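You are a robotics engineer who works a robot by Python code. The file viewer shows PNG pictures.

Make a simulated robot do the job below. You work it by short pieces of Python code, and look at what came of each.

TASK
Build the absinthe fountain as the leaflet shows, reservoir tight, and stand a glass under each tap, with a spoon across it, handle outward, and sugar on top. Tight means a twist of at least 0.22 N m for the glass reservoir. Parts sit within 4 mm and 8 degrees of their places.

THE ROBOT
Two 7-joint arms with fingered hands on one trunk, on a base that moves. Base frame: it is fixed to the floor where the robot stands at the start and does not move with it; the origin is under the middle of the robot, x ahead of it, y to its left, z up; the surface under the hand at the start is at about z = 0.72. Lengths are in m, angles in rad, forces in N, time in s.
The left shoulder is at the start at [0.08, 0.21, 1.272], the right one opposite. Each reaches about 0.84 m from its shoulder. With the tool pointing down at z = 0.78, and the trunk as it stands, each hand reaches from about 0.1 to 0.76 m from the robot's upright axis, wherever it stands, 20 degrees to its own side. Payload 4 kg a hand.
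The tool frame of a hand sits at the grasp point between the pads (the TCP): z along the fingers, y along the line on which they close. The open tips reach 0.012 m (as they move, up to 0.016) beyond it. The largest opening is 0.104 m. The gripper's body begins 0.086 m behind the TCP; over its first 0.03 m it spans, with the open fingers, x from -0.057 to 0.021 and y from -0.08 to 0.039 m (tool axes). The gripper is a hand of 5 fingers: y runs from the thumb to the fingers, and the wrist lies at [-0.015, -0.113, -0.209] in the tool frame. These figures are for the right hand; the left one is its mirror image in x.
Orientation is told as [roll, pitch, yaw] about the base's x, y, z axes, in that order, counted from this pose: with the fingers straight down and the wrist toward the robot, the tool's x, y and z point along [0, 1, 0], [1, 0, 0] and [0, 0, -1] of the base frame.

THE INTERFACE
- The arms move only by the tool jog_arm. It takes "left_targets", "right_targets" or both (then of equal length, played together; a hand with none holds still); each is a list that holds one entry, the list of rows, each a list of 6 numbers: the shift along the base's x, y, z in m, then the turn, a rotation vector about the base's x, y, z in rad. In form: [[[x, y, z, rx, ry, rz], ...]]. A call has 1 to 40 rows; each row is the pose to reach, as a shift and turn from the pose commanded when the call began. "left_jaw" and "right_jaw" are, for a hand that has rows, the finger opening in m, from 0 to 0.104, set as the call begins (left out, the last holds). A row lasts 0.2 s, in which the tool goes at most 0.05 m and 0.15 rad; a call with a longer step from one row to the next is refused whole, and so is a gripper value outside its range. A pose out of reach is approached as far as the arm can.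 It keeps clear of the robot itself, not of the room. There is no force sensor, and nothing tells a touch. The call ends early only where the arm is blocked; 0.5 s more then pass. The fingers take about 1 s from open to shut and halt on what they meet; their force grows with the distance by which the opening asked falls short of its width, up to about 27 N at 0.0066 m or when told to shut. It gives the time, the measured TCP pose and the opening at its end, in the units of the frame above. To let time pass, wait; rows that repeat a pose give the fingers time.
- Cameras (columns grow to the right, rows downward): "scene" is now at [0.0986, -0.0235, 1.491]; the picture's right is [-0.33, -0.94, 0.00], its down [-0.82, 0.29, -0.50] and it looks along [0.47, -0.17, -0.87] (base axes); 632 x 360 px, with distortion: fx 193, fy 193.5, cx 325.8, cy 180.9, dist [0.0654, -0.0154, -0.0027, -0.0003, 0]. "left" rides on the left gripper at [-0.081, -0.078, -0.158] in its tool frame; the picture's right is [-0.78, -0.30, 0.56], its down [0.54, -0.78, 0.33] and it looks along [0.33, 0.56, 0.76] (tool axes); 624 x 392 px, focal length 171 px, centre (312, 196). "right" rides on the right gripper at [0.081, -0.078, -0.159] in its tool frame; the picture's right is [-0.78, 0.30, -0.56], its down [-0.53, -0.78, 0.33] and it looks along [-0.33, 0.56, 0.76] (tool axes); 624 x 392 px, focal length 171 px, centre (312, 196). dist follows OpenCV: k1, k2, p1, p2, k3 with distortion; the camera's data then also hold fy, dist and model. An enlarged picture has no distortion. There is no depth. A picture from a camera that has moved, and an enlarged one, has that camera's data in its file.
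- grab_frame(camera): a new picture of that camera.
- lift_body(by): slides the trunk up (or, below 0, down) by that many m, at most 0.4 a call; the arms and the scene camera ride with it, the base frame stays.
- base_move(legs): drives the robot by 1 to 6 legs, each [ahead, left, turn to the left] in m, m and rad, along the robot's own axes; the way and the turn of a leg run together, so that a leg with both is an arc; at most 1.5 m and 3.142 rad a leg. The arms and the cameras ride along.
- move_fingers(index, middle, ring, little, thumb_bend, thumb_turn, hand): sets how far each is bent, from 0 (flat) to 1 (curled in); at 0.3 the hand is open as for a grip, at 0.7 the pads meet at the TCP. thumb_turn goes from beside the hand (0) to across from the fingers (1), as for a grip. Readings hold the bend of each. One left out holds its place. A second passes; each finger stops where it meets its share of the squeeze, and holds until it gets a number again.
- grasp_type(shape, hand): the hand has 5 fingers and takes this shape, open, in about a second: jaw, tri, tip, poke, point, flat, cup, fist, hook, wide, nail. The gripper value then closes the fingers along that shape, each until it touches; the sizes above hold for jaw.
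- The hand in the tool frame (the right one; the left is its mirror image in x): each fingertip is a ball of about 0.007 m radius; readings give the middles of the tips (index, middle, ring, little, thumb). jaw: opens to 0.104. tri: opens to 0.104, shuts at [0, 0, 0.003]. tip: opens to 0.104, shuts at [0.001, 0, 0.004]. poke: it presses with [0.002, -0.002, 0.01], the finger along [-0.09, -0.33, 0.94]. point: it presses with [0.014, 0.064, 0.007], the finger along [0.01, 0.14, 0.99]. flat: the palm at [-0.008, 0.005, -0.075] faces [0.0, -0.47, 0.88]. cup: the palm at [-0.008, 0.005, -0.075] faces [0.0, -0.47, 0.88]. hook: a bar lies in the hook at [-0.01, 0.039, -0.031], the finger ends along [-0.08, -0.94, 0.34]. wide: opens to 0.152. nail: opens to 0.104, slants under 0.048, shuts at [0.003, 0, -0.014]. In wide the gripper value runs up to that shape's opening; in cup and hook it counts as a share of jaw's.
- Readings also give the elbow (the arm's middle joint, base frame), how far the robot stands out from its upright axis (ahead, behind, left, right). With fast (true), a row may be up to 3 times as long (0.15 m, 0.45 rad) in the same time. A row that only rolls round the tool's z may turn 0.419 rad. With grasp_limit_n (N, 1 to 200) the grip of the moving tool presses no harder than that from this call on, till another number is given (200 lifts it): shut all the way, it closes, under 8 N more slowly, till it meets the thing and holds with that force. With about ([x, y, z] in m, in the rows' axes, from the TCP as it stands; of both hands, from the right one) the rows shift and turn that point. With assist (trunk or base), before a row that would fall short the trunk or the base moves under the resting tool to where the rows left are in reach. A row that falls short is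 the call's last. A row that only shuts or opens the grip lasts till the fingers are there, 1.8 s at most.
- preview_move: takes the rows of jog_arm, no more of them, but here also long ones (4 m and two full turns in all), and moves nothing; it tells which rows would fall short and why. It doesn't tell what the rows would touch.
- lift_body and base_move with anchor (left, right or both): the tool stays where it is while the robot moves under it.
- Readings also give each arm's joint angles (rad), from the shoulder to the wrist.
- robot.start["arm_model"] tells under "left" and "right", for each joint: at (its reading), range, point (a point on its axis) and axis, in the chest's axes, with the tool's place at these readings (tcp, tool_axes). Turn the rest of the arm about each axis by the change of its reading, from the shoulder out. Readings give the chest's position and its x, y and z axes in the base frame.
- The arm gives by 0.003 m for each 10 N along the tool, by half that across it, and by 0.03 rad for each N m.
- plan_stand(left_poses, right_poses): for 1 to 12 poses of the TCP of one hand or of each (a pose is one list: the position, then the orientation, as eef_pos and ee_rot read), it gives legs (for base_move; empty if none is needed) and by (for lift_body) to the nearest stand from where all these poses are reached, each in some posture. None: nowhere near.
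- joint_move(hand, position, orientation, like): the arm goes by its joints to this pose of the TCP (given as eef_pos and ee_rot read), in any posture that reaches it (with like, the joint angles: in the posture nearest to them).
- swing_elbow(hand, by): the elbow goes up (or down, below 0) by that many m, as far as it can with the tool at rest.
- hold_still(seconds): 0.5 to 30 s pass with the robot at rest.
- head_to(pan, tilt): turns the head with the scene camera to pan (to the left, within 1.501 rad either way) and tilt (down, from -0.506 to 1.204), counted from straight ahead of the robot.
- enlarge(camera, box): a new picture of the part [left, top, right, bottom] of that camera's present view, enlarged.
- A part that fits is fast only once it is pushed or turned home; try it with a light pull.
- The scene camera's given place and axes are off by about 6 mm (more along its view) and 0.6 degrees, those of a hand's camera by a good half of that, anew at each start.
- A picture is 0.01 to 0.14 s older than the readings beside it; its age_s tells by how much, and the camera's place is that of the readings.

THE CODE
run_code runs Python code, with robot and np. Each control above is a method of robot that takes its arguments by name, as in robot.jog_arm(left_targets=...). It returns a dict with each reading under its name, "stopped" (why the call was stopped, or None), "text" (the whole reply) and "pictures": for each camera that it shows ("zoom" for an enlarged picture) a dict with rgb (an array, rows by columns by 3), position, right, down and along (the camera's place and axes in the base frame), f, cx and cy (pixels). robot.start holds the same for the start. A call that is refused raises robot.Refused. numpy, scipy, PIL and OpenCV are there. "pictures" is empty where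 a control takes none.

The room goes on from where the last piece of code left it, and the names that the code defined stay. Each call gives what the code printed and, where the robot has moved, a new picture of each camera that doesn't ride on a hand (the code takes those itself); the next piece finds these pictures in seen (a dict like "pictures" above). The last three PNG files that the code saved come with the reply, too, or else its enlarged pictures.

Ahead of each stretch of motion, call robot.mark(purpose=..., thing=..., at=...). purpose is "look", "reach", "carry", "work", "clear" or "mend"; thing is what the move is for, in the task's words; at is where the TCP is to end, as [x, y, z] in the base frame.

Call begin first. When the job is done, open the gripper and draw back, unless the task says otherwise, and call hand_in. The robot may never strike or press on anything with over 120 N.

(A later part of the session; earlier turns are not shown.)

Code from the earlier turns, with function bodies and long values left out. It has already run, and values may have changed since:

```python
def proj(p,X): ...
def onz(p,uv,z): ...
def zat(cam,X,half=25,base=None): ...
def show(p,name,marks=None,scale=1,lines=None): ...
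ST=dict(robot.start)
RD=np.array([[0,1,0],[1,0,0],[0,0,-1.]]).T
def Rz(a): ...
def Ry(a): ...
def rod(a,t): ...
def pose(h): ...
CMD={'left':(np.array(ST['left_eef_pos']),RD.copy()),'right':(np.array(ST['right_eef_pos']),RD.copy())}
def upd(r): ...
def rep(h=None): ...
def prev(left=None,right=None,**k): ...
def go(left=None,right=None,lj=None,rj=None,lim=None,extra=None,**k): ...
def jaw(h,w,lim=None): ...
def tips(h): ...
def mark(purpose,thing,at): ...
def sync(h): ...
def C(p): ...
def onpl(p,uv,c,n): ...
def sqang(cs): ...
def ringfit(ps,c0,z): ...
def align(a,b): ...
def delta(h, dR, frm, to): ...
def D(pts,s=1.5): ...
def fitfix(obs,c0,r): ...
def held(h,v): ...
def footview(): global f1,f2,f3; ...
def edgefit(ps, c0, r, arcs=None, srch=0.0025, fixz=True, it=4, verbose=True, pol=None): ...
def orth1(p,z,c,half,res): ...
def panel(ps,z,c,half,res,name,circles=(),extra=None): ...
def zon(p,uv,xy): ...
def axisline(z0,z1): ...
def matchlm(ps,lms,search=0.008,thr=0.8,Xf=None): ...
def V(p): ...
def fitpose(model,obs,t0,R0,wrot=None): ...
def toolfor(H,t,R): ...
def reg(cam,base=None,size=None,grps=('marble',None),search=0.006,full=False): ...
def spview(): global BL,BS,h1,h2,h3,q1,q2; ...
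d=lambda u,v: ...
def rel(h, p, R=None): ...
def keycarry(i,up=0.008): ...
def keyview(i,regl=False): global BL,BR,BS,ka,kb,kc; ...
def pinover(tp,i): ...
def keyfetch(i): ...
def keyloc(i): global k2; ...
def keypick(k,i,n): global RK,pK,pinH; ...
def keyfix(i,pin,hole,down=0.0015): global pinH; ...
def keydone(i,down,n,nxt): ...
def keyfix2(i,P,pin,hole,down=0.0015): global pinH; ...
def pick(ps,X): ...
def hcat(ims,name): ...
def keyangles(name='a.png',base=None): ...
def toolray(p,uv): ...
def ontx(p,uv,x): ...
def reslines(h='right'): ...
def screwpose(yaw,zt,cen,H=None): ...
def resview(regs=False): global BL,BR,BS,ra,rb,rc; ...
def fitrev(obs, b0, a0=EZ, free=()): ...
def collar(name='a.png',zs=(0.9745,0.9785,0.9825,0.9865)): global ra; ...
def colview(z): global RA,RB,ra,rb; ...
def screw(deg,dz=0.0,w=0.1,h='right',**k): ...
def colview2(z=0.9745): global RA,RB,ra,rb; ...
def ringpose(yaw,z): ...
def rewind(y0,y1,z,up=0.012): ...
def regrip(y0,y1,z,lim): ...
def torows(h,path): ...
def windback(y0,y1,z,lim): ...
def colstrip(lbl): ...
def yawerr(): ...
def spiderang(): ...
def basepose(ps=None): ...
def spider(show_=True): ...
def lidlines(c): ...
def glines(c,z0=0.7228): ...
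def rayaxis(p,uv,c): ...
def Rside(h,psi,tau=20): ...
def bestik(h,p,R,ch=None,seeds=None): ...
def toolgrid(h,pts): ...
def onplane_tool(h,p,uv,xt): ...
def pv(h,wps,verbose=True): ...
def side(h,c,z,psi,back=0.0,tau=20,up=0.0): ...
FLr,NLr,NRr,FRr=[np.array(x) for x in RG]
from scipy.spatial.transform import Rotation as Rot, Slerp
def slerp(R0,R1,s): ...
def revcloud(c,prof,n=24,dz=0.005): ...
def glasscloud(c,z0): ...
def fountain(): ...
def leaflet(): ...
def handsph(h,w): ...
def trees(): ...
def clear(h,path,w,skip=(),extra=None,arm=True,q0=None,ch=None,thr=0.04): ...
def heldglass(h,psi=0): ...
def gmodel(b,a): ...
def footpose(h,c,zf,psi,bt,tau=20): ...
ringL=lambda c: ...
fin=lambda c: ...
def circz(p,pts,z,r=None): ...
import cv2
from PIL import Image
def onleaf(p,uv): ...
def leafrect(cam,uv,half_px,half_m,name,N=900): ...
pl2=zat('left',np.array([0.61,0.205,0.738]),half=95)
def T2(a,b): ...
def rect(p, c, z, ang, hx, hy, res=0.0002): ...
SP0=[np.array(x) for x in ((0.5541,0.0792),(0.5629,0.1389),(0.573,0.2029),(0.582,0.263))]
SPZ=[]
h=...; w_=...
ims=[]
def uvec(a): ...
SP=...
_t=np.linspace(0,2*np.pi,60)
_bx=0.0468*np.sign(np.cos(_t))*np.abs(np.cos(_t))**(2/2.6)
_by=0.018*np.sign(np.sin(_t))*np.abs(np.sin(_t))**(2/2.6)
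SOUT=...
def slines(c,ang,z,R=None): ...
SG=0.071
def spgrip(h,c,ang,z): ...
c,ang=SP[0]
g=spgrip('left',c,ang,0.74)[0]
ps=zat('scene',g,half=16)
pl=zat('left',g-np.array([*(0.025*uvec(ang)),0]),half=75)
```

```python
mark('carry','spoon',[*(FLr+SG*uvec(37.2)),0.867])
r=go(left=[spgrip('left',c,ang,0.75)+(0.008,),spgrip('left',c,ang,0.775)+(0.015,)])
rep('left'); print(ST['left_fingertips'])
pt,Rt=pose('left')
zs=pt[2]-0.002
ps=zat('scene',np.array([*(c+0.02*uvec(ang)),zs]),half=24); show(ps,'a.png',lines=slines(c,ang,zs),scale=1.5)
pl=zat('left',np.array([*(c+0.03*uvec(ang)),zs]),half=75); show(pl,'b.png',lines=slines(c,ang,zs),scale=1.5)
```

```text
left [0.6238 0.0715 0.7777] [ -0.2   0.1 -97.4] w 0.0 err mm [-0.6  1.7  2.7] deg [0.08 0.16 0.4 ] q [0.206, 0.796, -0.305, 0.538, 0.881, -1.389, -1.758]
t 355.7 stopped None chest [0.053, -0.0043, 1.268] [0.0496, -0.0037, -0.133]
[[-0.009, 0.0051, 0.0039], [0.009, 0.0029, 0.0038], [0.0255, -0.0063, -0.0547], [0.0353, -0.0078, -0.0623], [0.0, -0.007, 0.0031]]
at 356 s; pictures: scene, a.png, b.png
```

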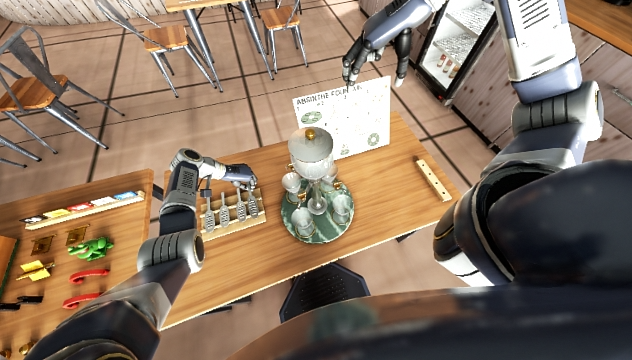

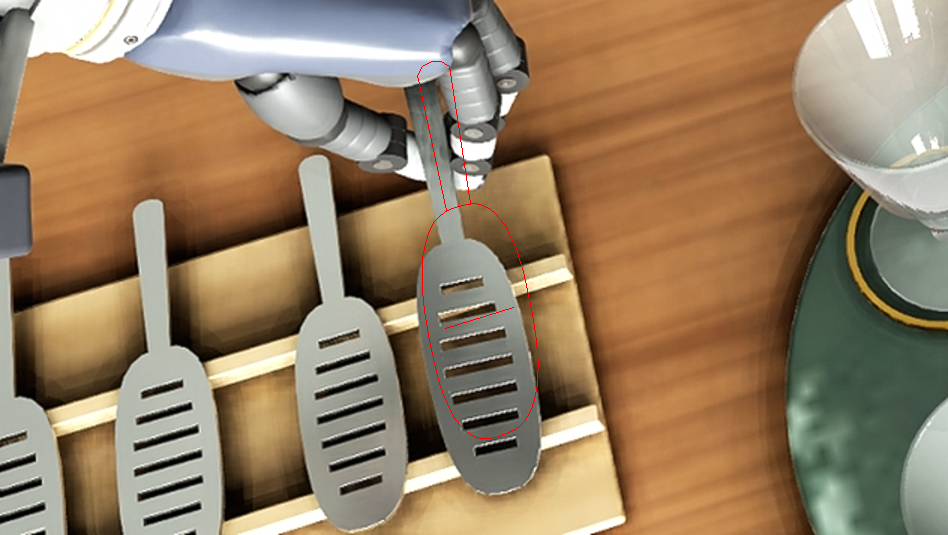

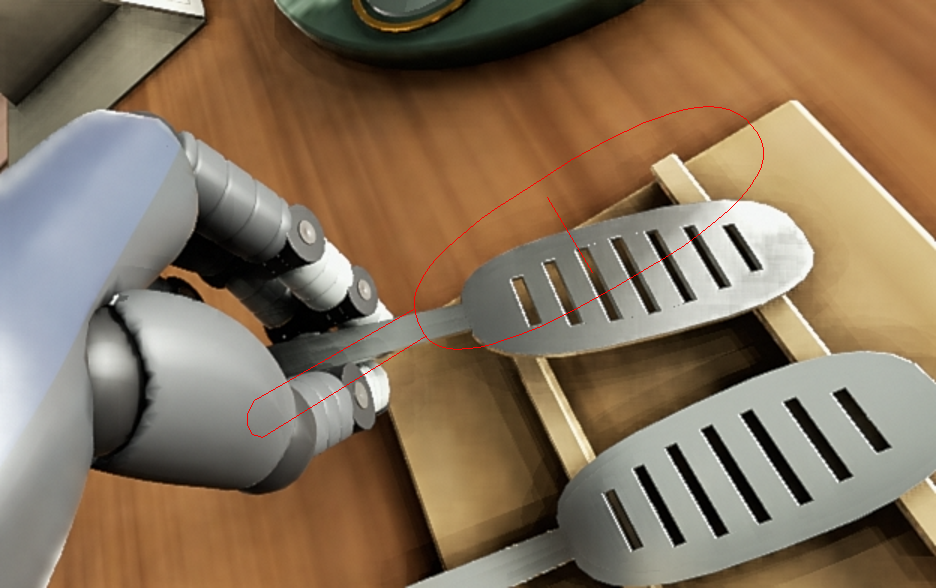

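```python
from scipy.optimize import least_squares
# slot end points (top-face), model: half lengths
SL={-3:0.0074,-2:0.0099,-1:0.0114,0:0.0118,1:0.0114,2:0.0099,3:0.0074}
def fitspoon(obs,c0,R0):
    # obs: list of (picture, uv(1.5x), model point)
    def f(x):
        Rm=Rot.from_rotvec(x[3:]).as_matrix()@R0
        return np.concatenate([ (np.array(proj(p,(x[:3]+Rm@np.array(m)).reshape(1,3))).ravel()-np.array(d(*uv)))/p['f']*np.linalg.norm(np.array(p['position'])-x[:3])*1000 for p,uv,m in obs])
    s=least_squares(f,np.r_[c0,0,0,0],x_scale=[1e-3]*3+[0.02]*3)
    Rm=Rot.from_rotvec(s.x[3:]).as_matrix()@R0
    yaw=np.degrees(np.arctan2(Rm[1,0],Rm[0,0])); pit=np.degrees(np.arcsin(Rm[2,0])); rol=np.degrees(np.arcsin(Rm[2,1]))
    print('spoon',np.round(s.x[:3],4),'yaw %.1f handle-up %.1f roll %.1f res %.2f mm'%(yaw,pit,rol,np.abs(s.fun).max()))
    return s.x[:3],Rm
obs=[(ps,(442,289),(0.03,0.0074,0)),(ps,(482,279),(0.03,-0.0074,0)),(ps,(443,371),(0,0.0118,0)),(ps,(511,356),(0,-0.0118,0)),(ps,(475,451),(-0.03,0.0074,0)),(ps,(517,440),(-0.03,-0.0074,0)),
     (pl,(516,277),(0.03,-0.0074,0)),(pl,(535,323),(0.03,0.0074,0)),(pl,(616,237),(0,-0.0118,0)),(pl,(651,312),(0,0.0118,0)),(pl,(730,224),(-0.03,-0.0074,0)),(pl,(756,270),(-0.03,0.0074,0))]
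cs,Rs=fitspoon(obs,np.array([0.545,0.08,0.75]),Rz(-8))
pt,Rt=pose('left')
for T_ in tips('left')[[0,1,4]]: print(np.round(Rs.T@(T_-cs),4))
print(cs+Rs@np.array([-0.047,0,0]),cs+Rs@np.array([0.1115,0,0]))
z1=zat('left',pt,half=28); show(z1,'a.png',lines=slines(cs,0,cs[2],Rs),marks=list(tips('left')),scale=1.5)
z2=zat('scene',pt,half=8); show(z2,'b.png',lines=slines(cs,0,cs[2],Rs),marks=list(tips('left')),scale=1.5)
z3=zat('left',np.array([0.60,0.262,0.7365]),half=60); show(z3,'c.png',scale=1.5)
```

```text
spoon [0.5486 0.0889 0.7539] yaw -13.8 handle-up 27.9 roll 1.2 res 0.81 mm
[ 0.0701 -0.0054 -0.0145]
[ 0.0857 -0.0014 -0.0229]
[ 0.0772  0.0076 -0.0177]
[0.5082 0.0988 0.7319] [0.6442 0.0654 0.8061]
at 356 s; pictures: a.png, b.png, c.png
```

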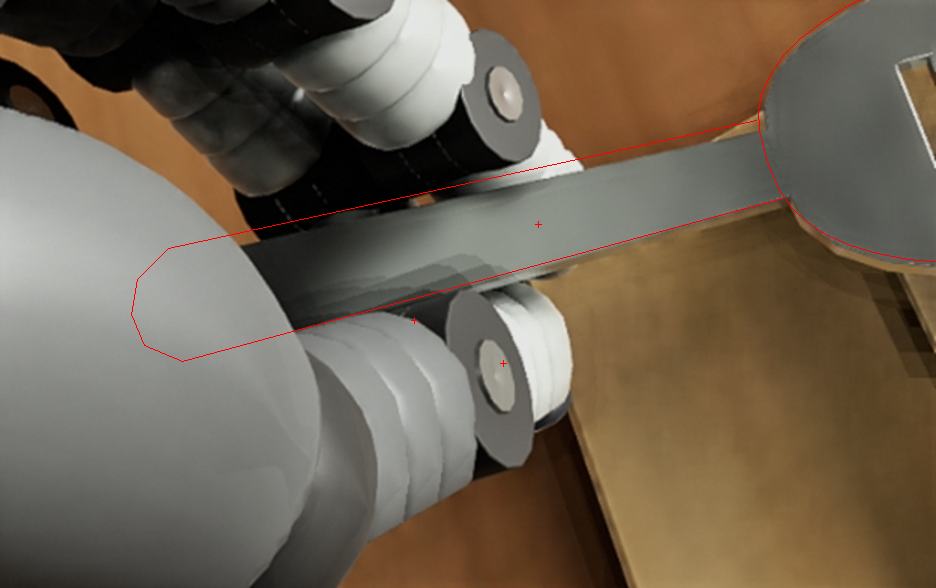

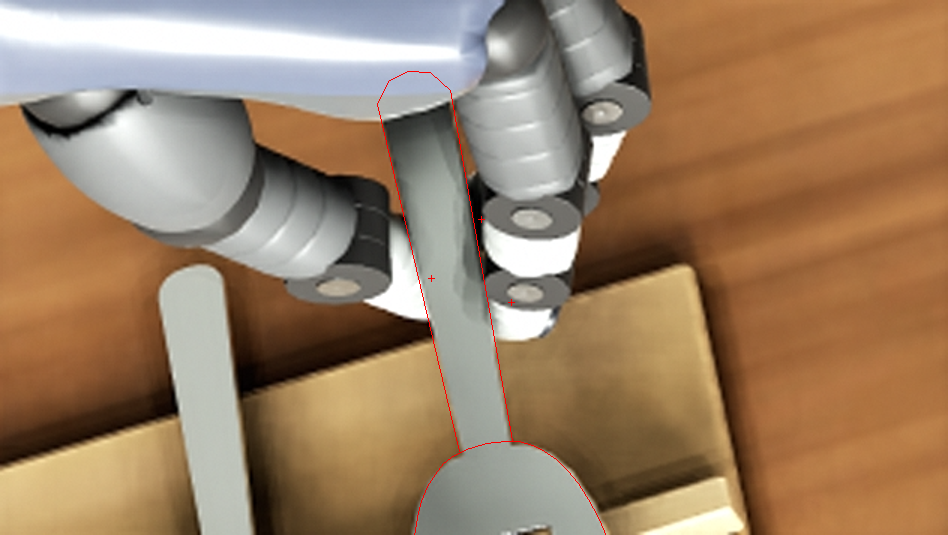

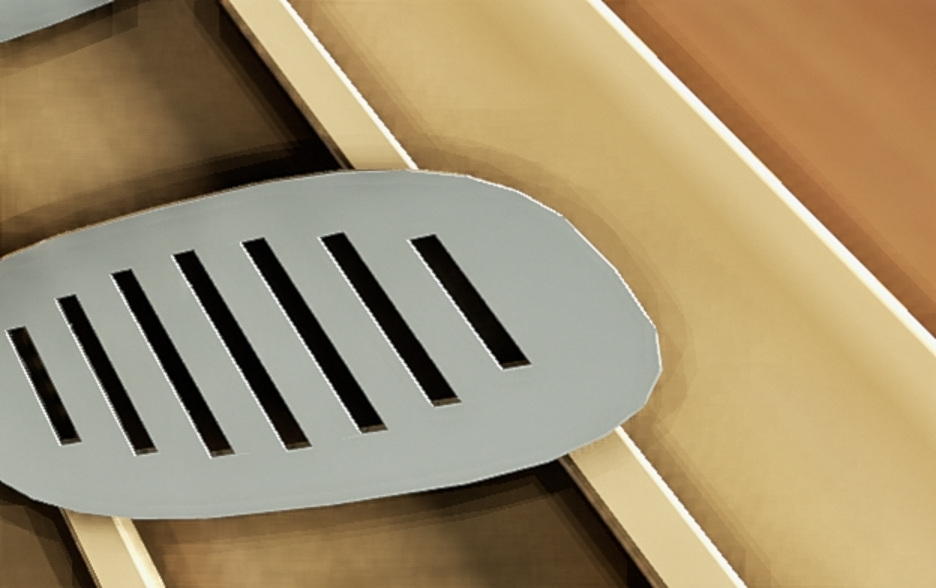

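```python
print(ST['left_bend'],ST['left_fingertips'])
mark('mend','spoon',list(pose('right')[0]))
r=robot.move_fingers(index=0.585,middle=0.585,ring=0.78,little=0.95,thumb_bend=0.585,thumb_turn=1.0,hand='right'); upd(r)
print(ST['right_bend'],ST['right_fingertips'],ST['right_width'],ST['right_shape'])
pt,Rt=pose('right')
Xc=pt+Rt@np.array([-0.012,0.005,-0.012])
ps=zat('scene',Xc,half=28); pr=zat('right',Xc,half=45); pl=zat('left',Xc,half=25)
mk=list(tips('right'))
show(ps,'a.png',marks=mk,scale=1.5); show(pr,'b.png',marks=mk,scale=1.5); show(pl,'c.png',marks=mk,scale=1.5)
```

```text
[0.7, 0.71, 0.95, 0.97, 0.7, 1.0] [[-0.009, 0.0051, 0.0039], [0.009, 0.0029, 0.0038], [0.0255, -0.0063, -0.0547], [0.0353, -0.0078, -0.0623], [0.0, -0.007, 0.0031]]
[0.52, 0.5, 0.9, 0.96, 0.59, 1.0] [[0.0056, 0.0288, 0.006], [-0.0121, 0.033, 0.0053], [-0.0247, -0.0073, -0.0463], [-0.0336, -0.0132, -0.0594], [-0.0003, -0.0233, 0.0027]] 0.0382 fingers
at 357 s; pictures: scene, a.png, b.png, c.png
```

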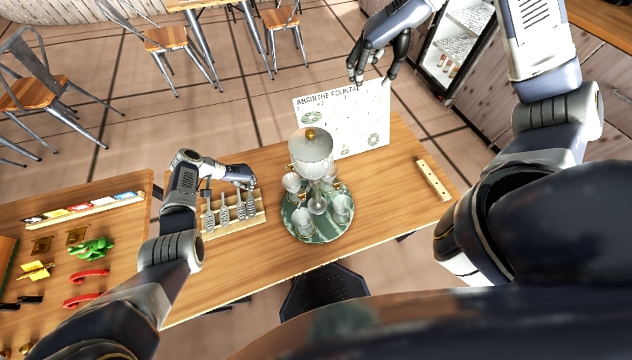

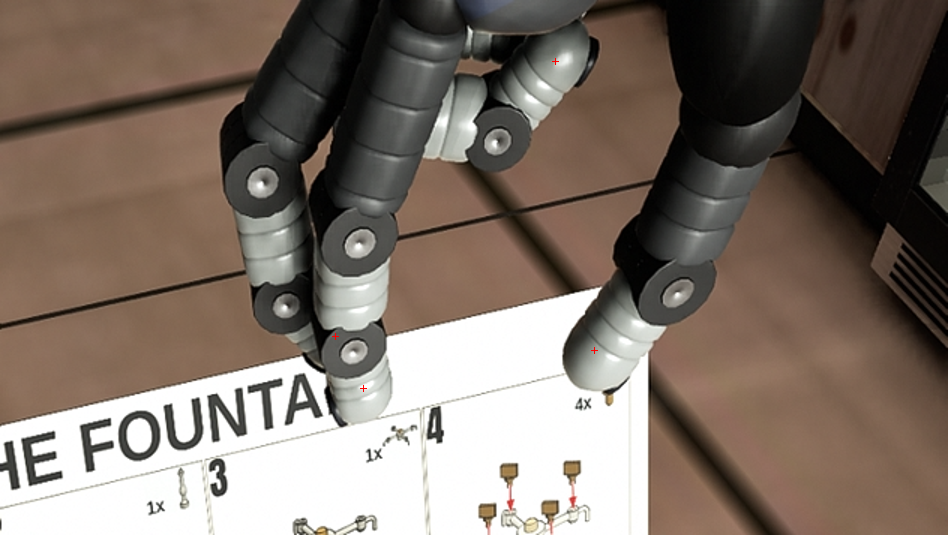

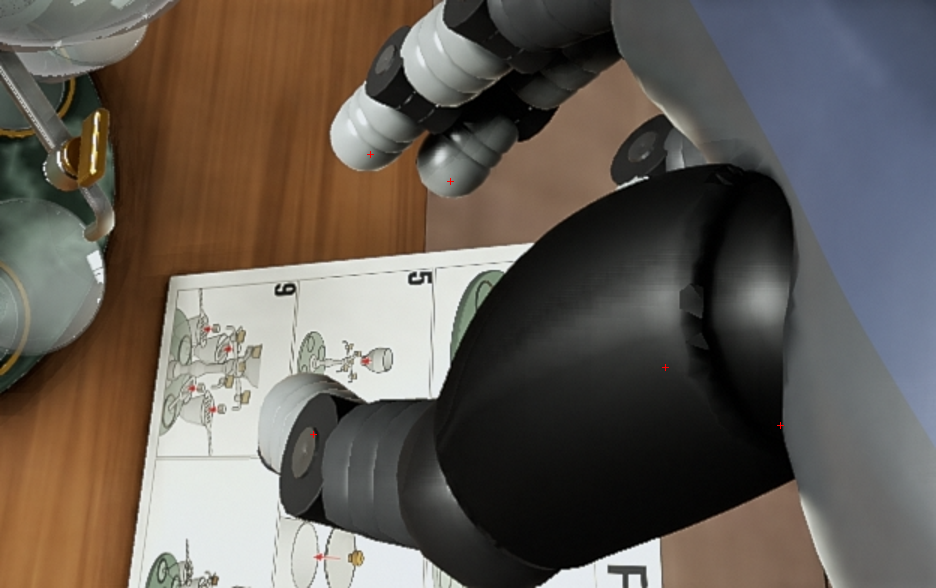

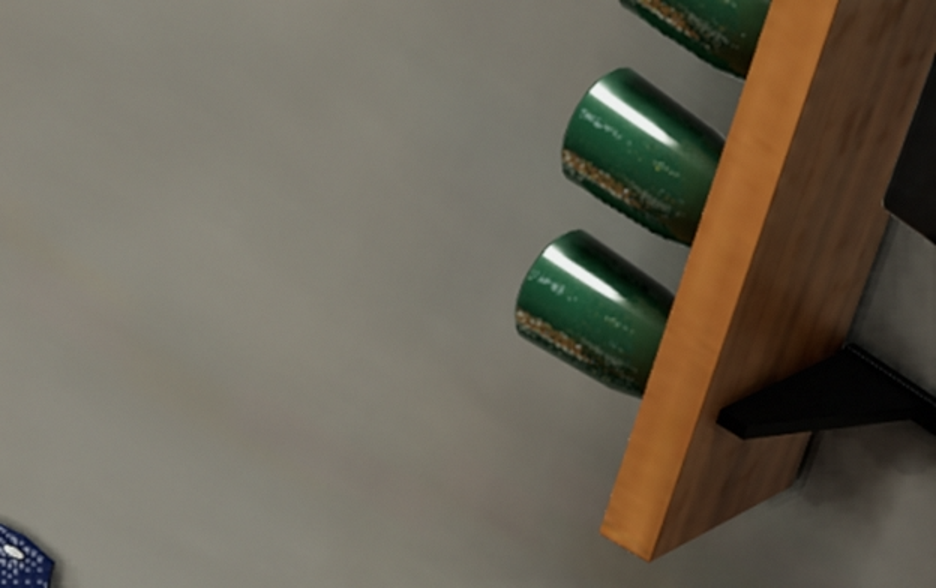

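```python
r=robot.grab_frame(camera='right')
print([k for k in r.keys()])
for k in ('t','right_bend','right_fingertips'):
    print(k,r.get(k))
print(r['text'][:600])
```

```text
['stopped', 'text', 'taken', 'pictures']
t None
right_bend None
right_fingertips None
taken
at 357 s; pictures: none, as the robot has not moved
```

```python
r=robot.hold_still(seconds=0.5); upd(r)
print(ST['t'],ST['right_bend'],ST['right_fingertips'],ST['right_width'],ST['right_shape'])
print(ST['left_bend'],ST['left_fingertips'])
pt,Rt=pose('right')
Xc=pt+Rt@np.array([-0.012,0.005,-0.012])
ps=zat('scene',Xc,half=28); pr=zat('right',Xc,half=45)
mk=list(tips('right'))
show(ps,'a.png',marks=mk,scale=1.5); show(pr,'b.png',marks=mk,scale=1.5)
```

```text
357.5 [0.52, 0.56, 0.89, 0.95, 0.59, 1.0] [[0.0064, 0.0284, 0.0061], [-0.0112, 0.0244, 0.0055], [-0.025, -0.0086, -0.0448], [-0.0337, -0.0138, -0.0594], [0.0, -0.0229, 0.0026]] 0.0363 fingers
[0.7, 0.72, 1.0, 1.0, 0.7, 1.0] [[-0.0087, 0.0029, 0.0036], [0.0087, 0.0011, 0.0033], [0.0245, -0.0048, -0.0658], [0.0357, -0.0058, -0.0708], [-0.0011, -0.0045, 0.0034]]
at 358 s; pictures: scene, a.png, b.png
```

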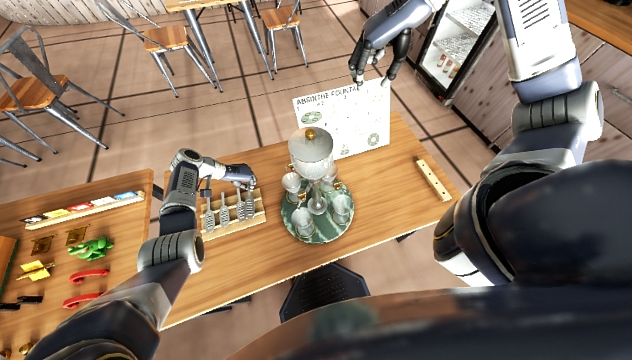

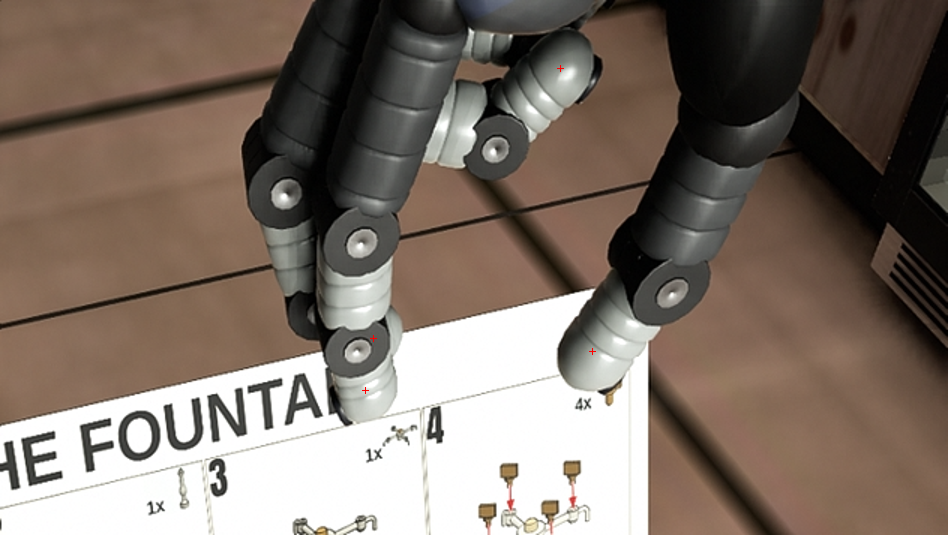

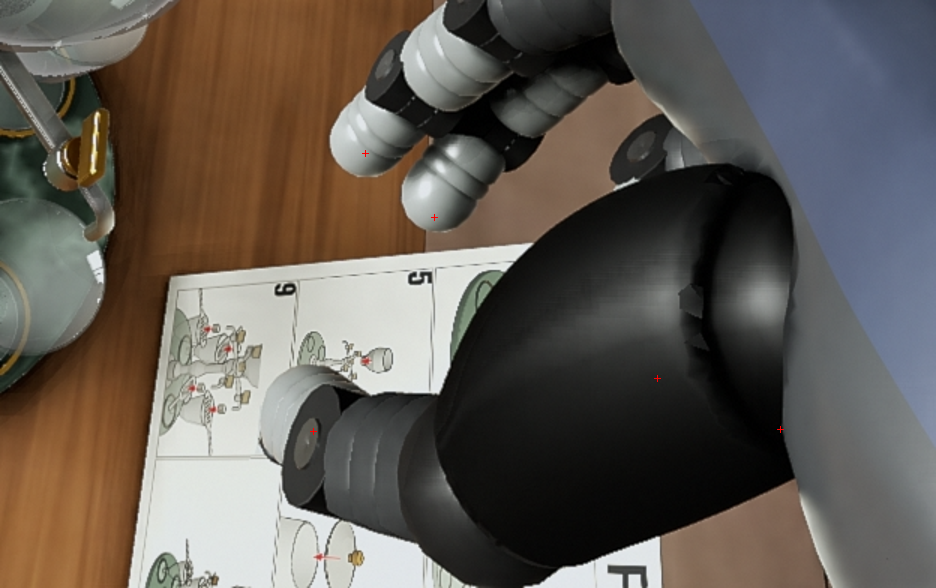

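```python
ps=zat('scene',np.array([0.58,0.11,0.74]),half=26); show(ps,'a.png',scale=1.5)
pl=zat('left',np.array([0.575,0.10,0.74]),half=85); show(pl,'b.png',scale=1.5)
```

```text
at 358 s; pictures: a.png, b.png
```

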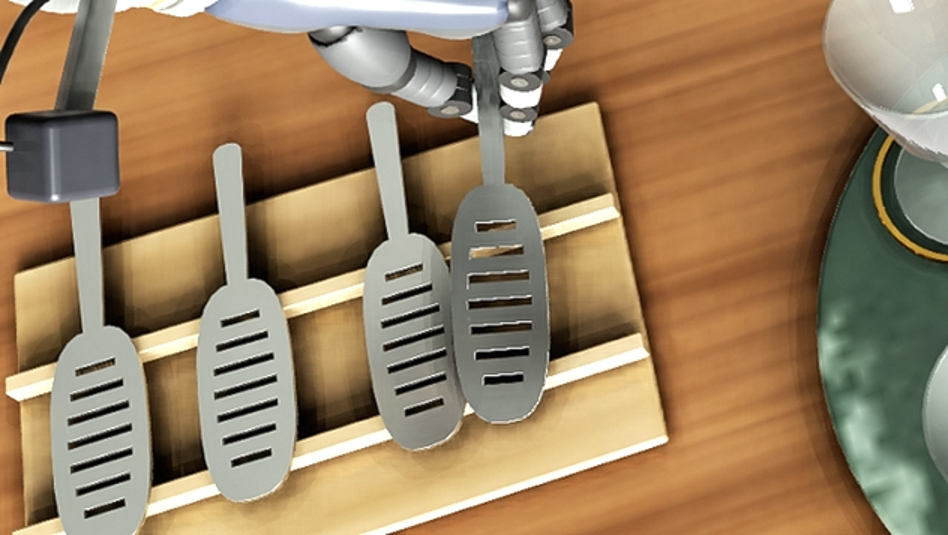

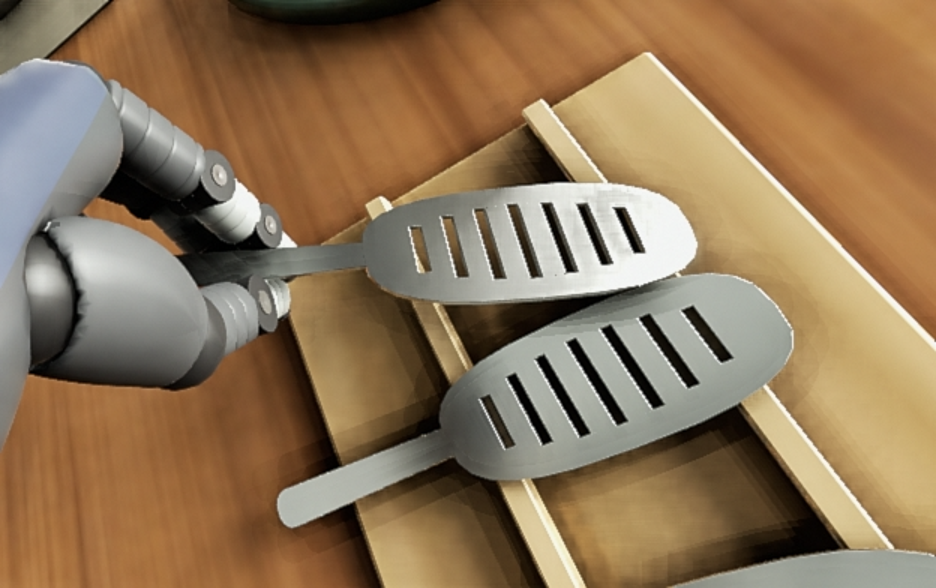

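```python
obs=[(ps,(476,226),(0.03,0.0074,0)),(ps,(516,224),(0.03,-0.0074,0)),(ps,(468,304),(0,0.0118,0)),(ps,(532,301),(0,-0.0118,0)),(ps,(483,381),(-0.03,0.0074,0)),(ps,(524,379),(-0.03,-0.0074,0)),
     (pl,(415,226),(0.03,-0.0074,0)),(pl,(425,272),(0.03,0.0074,0)),(pl,(513,204),(0,-0.0118,0)),(pl,(537,276),(0,0.0118,0)),(pl,(620,208),(-0.03,-0.0074,0)),(pl,(641,252),(-0.03,0.0074,0))]
cs,Rs=fitspoon(obs,np.array([0.545,0.09,0.75]),Rz(-18)@Ry(-28))
pt,Rt=pose('left')
for s_ in (0.05,0.06,0.07,0.08,0.09,0.10,0.1115):
    print(s_,np.round(Rt.T@(cs+Rs@np.array([s_,0,-0.0007])-pt),4))
print('tip',cs+Rs@np.array([-0.047,0,0]))
z1=zat('left',pt,half=28); show(z1,'a.png',lines=slines(cs,0,cs[2],Rs),marks=list(tips('left')),scale=1.5)
z2=zat('scene',pt,half=8); show(z2,'b.png',lines=slines(cs,0,cs[2],Rs),marks=list(tips('left')),scale=1.5)
z3=zat('right',pt,half=10); show(z3,'c.png',scale=1.5)
```

```text
spoon [0.5512 0.1007 0.7549] yaw -23.9 handle-up 28.2 roll 7.7 res 0.53 mm
0.05 [-0.0329 -0.0073  0.0005]
0.06 [-0.0245 -0.0048 -0.0043]
0.07 [-0.016  -0.0023 -0.009 ]
0.08 [-0.0076  0.0002 -0.0138]
0.09 [ 0.0008  0.0028 -0.0185]
0.1 [ 0.0093  0.0053 -0.0233]
0.1115 [ 0.019   0.0081 -0.0287]
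tip [0.5133 0.1175 0.7327]
at 358 s; pictures: a.png, b.png, c.png
```

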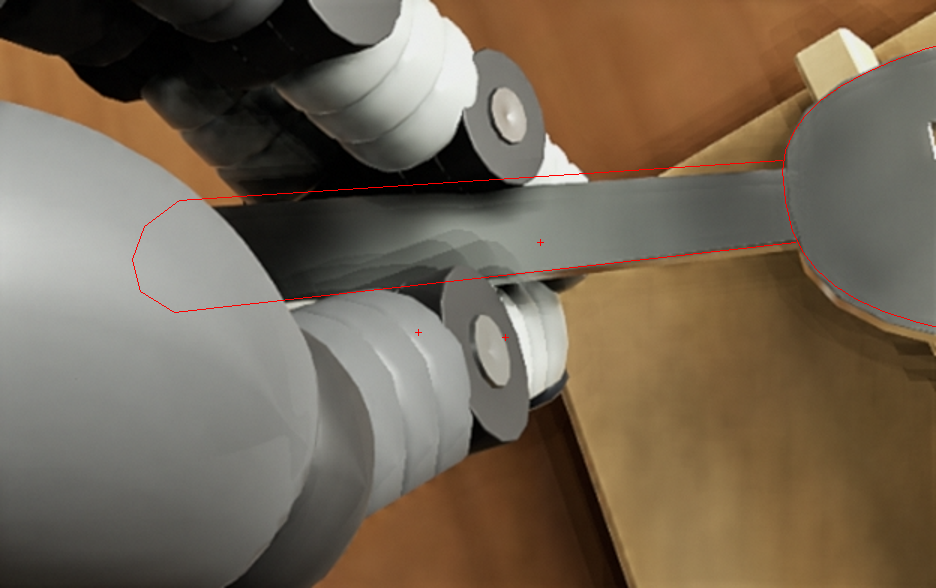

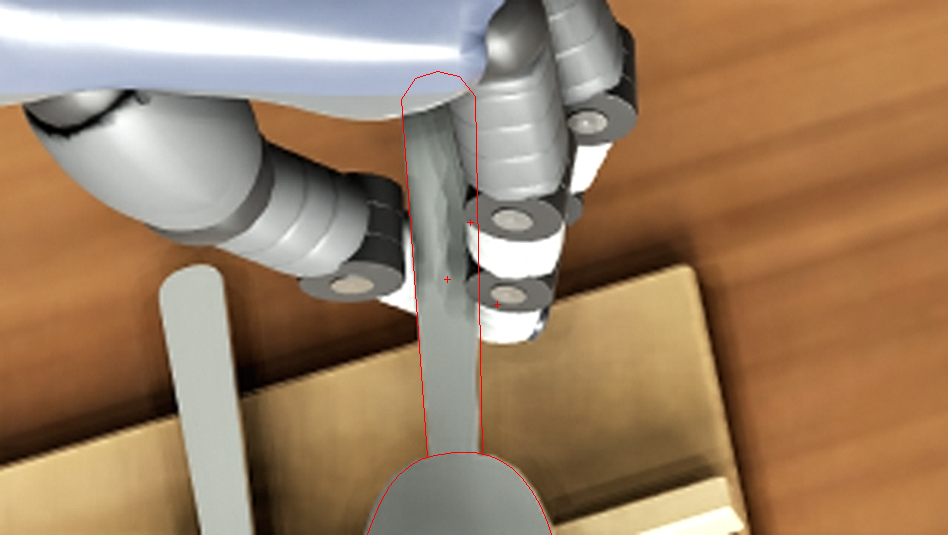

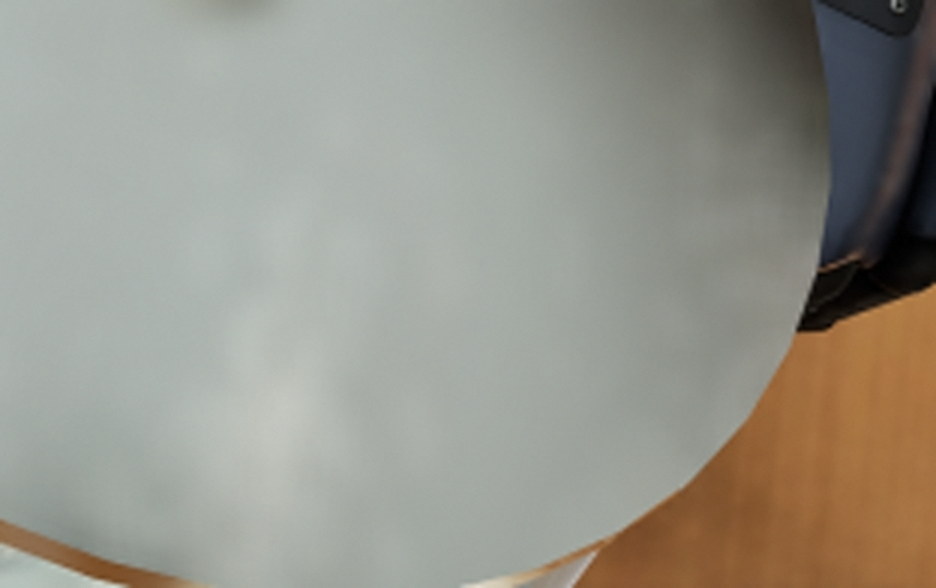

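```python
r=robot.grasp_type(shape='nail',hand='right'); upd(r)
print(ST['t'],ST['right_bend'],ST['right_fingertips'],ST['right_width'],ST['right_shape'])
r=jaw('right',0.022)
print(ST['t'],ST['right_bend'],ST['right_fingertips'],ST['right_width'],ST['right_shape'])
pt,Rt=pose('right')
Xc=pt+Rt@np.array([0.0,0.0,-0.016])
ps=zat('scene',Xc,half=24); pr=zat('right',Xc,half=45)
mk=list(tips('right'))
show(ps,'a.png',marks=mk,scale=1.5); show(pr,'b.png',marks=mk,scale=1.5)
pl=zat('left',np.array([0.575,0.10,0.74]),half=85); show(pl,'c.png',scale=1.5,lines=slines(cs,0,cs[2],Rs))
```

```text
358.4 [0.31, 0.91, 0.93, 0.96, 0.34, 0.98] [[0.0, 0.0582, 0.0015], [-0.0088, -0.0047, -0.0453], [-0.0256, -0.0075, -0.0521], [-0.0367, -0.0108, -0.0628], [0.0001, -0.0577, 0.0019]] 0.0918 nail
360.6 [0.72, 0.93, 0.95, 0.97, 0.5, 1.0] [[0.0021, 0.0168, -0.014], [-0.0093, -0.0043, -0.0481], [-0.0248, -0.0077, -0.0561], [-0.0354, -0.0085, -0.0621], [0.0027, -0.0193, -0.0164]] 0.0224 nail
at 361 s; pictures: scene, a.png, b.png, c.png
```

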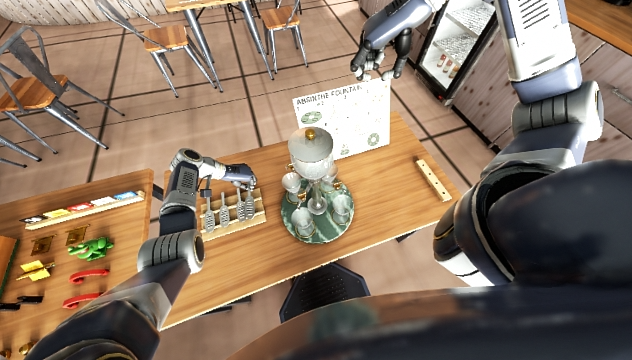

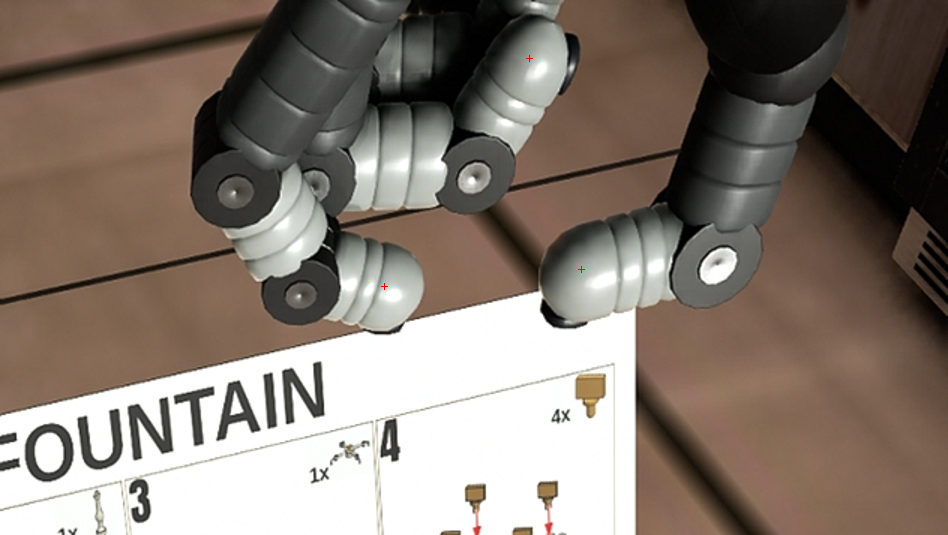

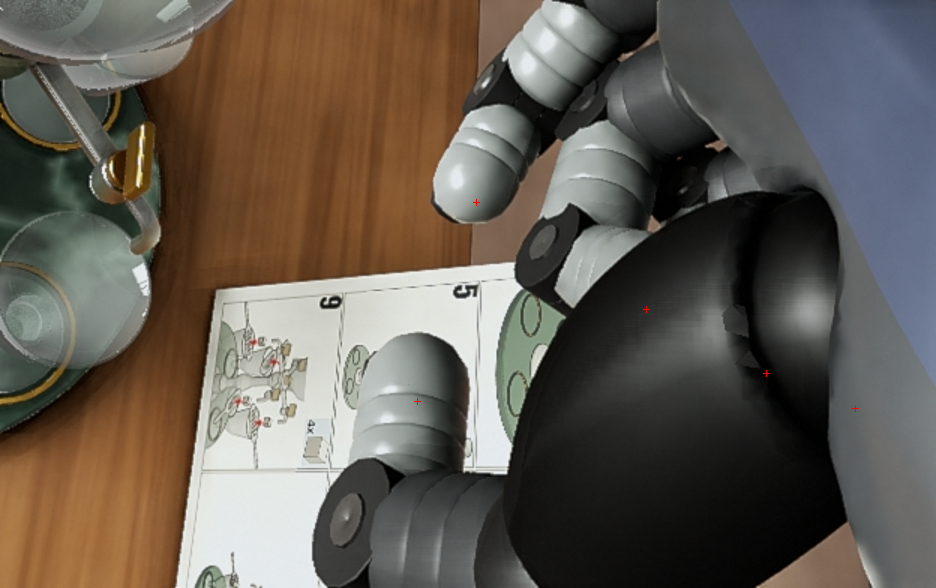

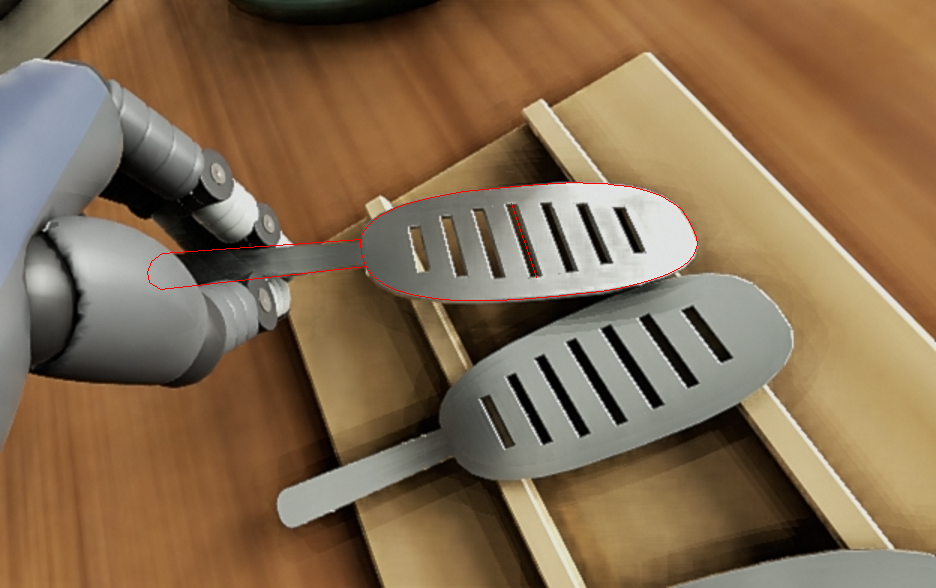

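```python
mark('mend','spoon',[0.640,0.0675,0.738])
p0,R0=CMD['left']
w=[(np.array([0.6275,0.069,0.769]),Rz(-88)@RD,0.008),(np.array([0.640,0.0672,0.7380]),Rz(-84)@RD,0.008)]
_=prev(left=w,w=0.05)
r=go(left=w,w=0.05)
rep('left'); print(ST['left_fingertips'])
pl=zat('left',np.array([0.585,0.085,0.74]),half=85); show(pl,'b.png',scale=1.5,lines=slines(*SP[0],0.7365)+slines(*SP[1],0.7365))
ps=zat('scene',np.array([0.58,0.10,0.74]),half=24); show(ps,'a.png',scale=1.5,lines=slines(*SP[0],0.7365)+slines(*SP[1],0.7365))
```

```text
10 rows: every row is in reach
left fingertips at the last pose, as now bent (base frame): [[0.632, 0.063, 0.735], [0.648, 0.067, 0.735], [0.665, 0.074, 0.804], [0.675, 0.077, 0.809], [0.639, 0.072, 0.736]]
left [0.6389 0.0667 0.7379] [ -0.3  -0.1 -84.2] w 0.0 err mm [-1.1 -0.5 -0.1] deg [-0.15  0.33 -0.17] q [0.187, 0.789, -0.293, 0.407, 0.929, -1.161, -1.676]
t 363.1 stopped None chest [0.0539, -0.004, 1.2694] [0.0496, -0.0037, -0.133]
[[-0.01, 0.0028, 0.0044], [0.0095, 0.001, 0.0041], [0.0254, -0.0058, -0.0641], [0.0371, -0.0051, -0.0694], [-0.001, -0.0058, 0.0027]]
at 363 s; pictures: scene, b.png, a.png
```

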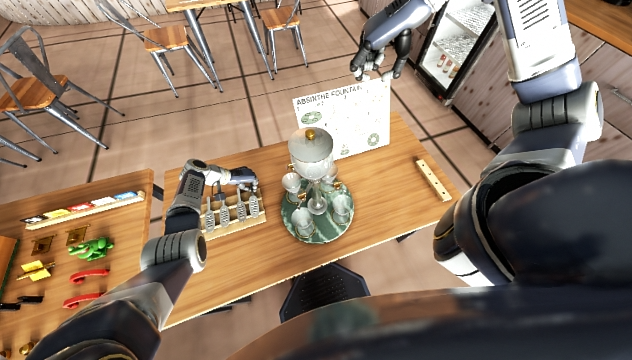

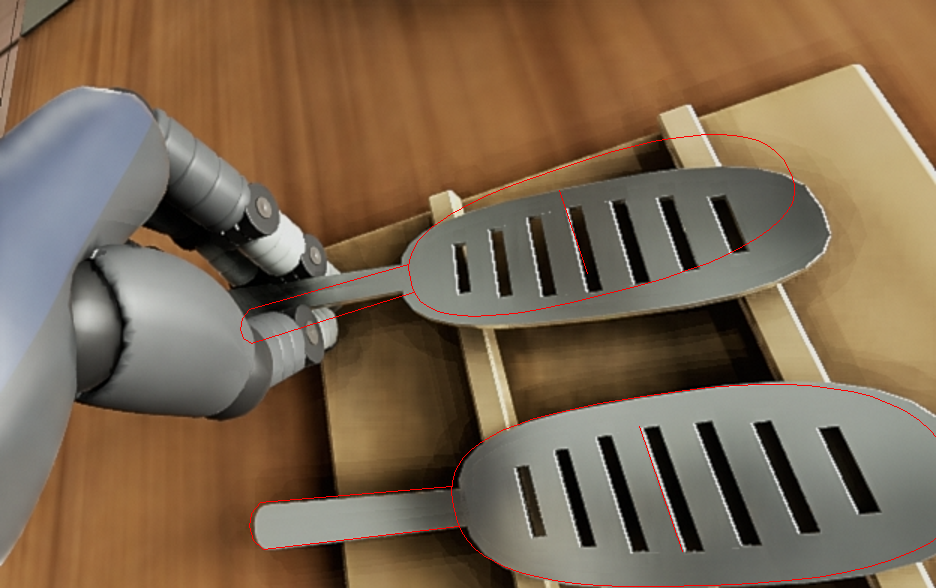

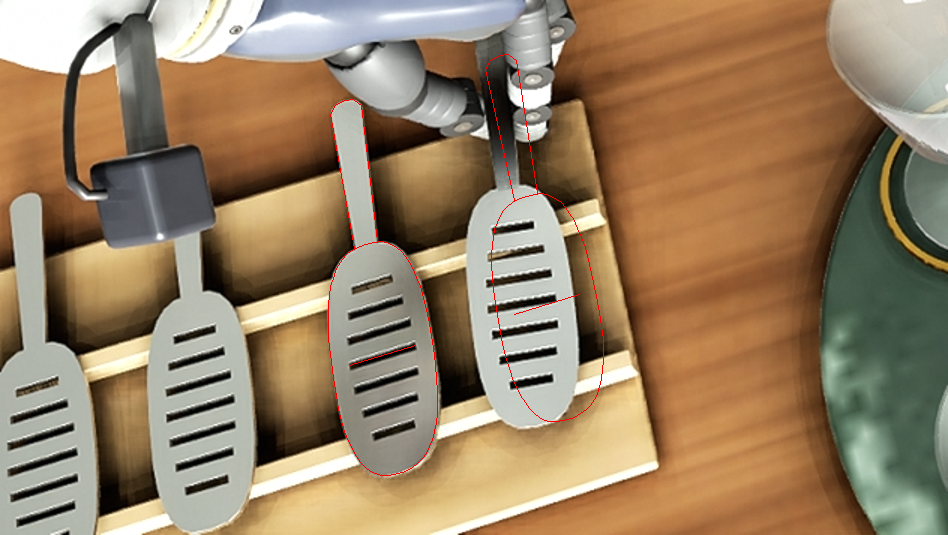

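```python
obs=[(ps,(493,230),(0.03,0.0074,0)),(ps,(533,225),(0.03,-0.0074,0)),(ps,(489,309),(0,0.0118,0)),(ps,(555,298),(0,-0.0118,0)),(ps,(511,385),(-0.03,0.0074,0)),(ps,(552,378),(-0.03,-0.0074,0)),
     (pl,(459,244),(0.03,-0.0074,0)),(pl,(464,293),(0.03,0.0074,0)),(pl,(574,207),(0,-0.0118,0)),(pl,(594,291),(0,0.0118,0)),(pl,(718,197),(-0.03,-0.0074,0)),(pl,(740,251),(-0.03,0.0074,0))]
cs,Rs=fitspoon(obs,np.array([0.55,0.085,0.74]),Rz(-10)@Ry(-8))
pt,Rt=pose('left')
for s_ in (0.06,0.07,0.08,0.09,0.10,0.1115):
    print(s_,np.round(Rt.T@(cs+Rs@np.array([s_,0,-0.0007])-pt),4))
r=jaw('left',0.032)
rep('left'); print(ST['left_fingertips'])
pl=zat('left',np.array([0.585,0.085,0.74]),half=85); show(pl,'b.png',scale=1.5)
ps=zat('scene',np.array([0.58,0.09,0.74]),half=22); show(ps,'a.png',scale=1.5)
```

```text
spoon [0.5538 0.0866 0.7443] yaw -12.9 handle-up 5.9 roll 11.9 res 1.20 mm
0.06 [-0.0261 -0.0094 -0.0118]
0.07 [-0.0166 -0.0062 -0.0129]
0.08 [-0.0072 -0.003  -0.0139]
0.09 [ 0.0022  0.0002 -0.015 ]
0.1 [ 0.0116  0.0034 -0.0161]
0.1115 [ 0.0224  0.0071 -0.0173]
left [0.6392 0.0665 0.738 ] [ -0.3   0.  -84.2] w 0.0316 err mm [-0.8 -0.7  0. ] deg [-0.04  0.34 -0.17] q [0.185, 0.791, -0.293, 0.405, 0.929, -1.161, -1.676]
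t 364.8 stopped None chest [0.0539, -0.0041, 1.2694] [0.0496, -0.0037, -0.133]
[[-0.0096, 0.023, 0.0043], [0.0092, 0.0232, 0.0043], [0.0251, -0.0056, -0.0562], [0.0364, -0.0086, -0.0628], [-0.0009, -0.0238, 0.0029]]
at 365 s; pictures: scene, b.png, a.png
```

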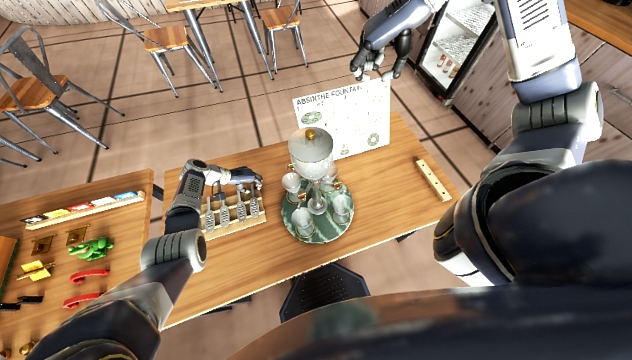

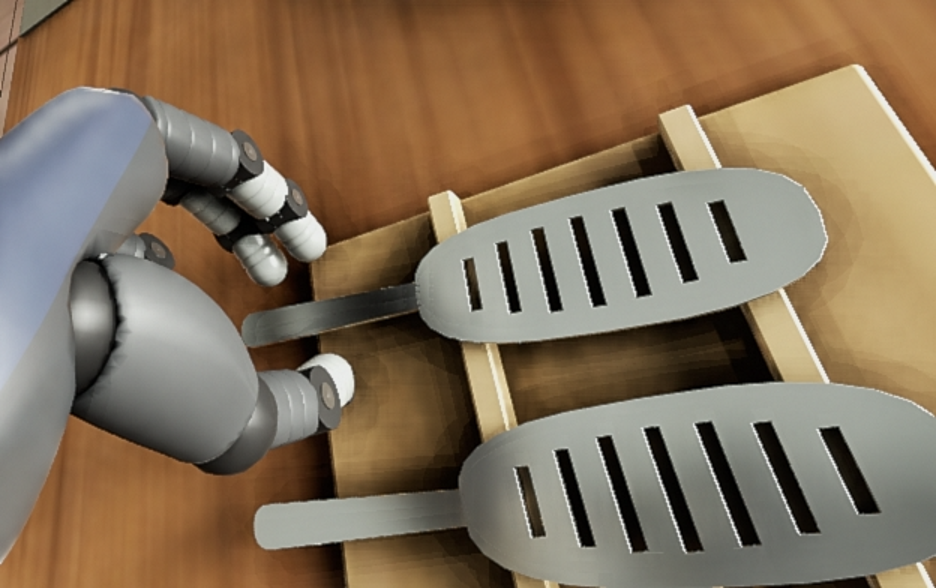

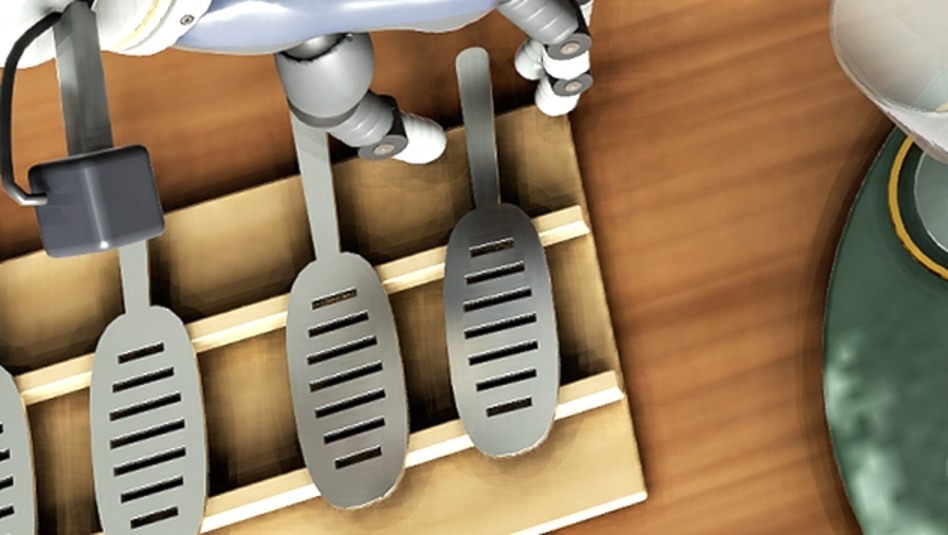

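```python
obs=[(ps,(470,251),(0.03,0.0074,0)),(ps,(513,242),(0.03,-0.0074,0)),(ps,(467,333),(0,0.0118,0)),(ps,(535,317),(0,-0.0118,0)),(ps,(488,413),(-0.03,0.0074,0)),(ps,(532,402),(-0.03,-0.0074,0)),(ps,(471,47),(0.1115,0,0)),
     (pl,(467,258),(0.03,-0.0074,0)),(pl,(478,310),(0.03,0.0074,0)),(pl,(575,217),(0,-0.0118,0)),(pl,(599,306),(0,0.0118,0)),(pl,(716,201),(-0.03,-0.0074,0)),(pl,(740,260),(-0.03,0.0074,0))]
cs,Rs=fitspoon(obs,np.array([0.55,0.085,0.7365]),Rz(-12))
def spoon2d(p,pts,z):
    # pts: list of (uv, (sx,sy)); planar fit at height z
    W=np.array([onz(p,d(*uv),z)[:2] for uv,_ in pts]); M=np.array([m[:2] for _,m in pts])
    Wc,Mc=W-W.mean(0),M-M.mean(0)
    a=np.arctan2((Mc[:,0]*Wc[:,1]-Mc[:,1]*Wc[:,0]).sum(),(Mc*Wc).sum())
    Rm=np.array([[np.cos(a),-np.sin(a)],[np.sin(a),np.cos(a)]]); c=W.mean(0)-Rm@M.mean(0)
    return c,np.degrees(a),np.abs(W-(c+M@Rm.T)).max()
c,ang,e=spoon2d(ps,[(o[1],o[2]) for o in obs[:7]],0.7365); print(c,ang,e)
SG=0.062
def spgrip(h,c,ang,z,pre=8,s=None):
    s=SG if s is None else s
    return (np.array([*(c+s*uvec(ang)),z]),Rz(ang-90+pre if h=='left' else ang+90-pre)@RD)
print(spgrip('left',c,ang,0.7378)[0])
_=prev(left=[spgrip('left',c,ang,0.7378)])
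```

```text
spoon [0.5545 0.0876 0.738 ] yaw -11.8 handle-up 0.5 roll -0.2 res 1.32 mm
[0.556  0.0874] -11.623921495984284 0.0006241508944732077
[0.6167 0.0749 0.7378]
3 rows: every row is in reach
left fingertips at the last pose, as now bent (base frame): [[0.606, 0.053, 0.734], [0.624, 0.051, 0.734], [0.642, 0.079, 0.794], [0.654, 0.081, 0.801], [0.618, 0.099, 0.735]]
at 365 s; pictures: scene
```

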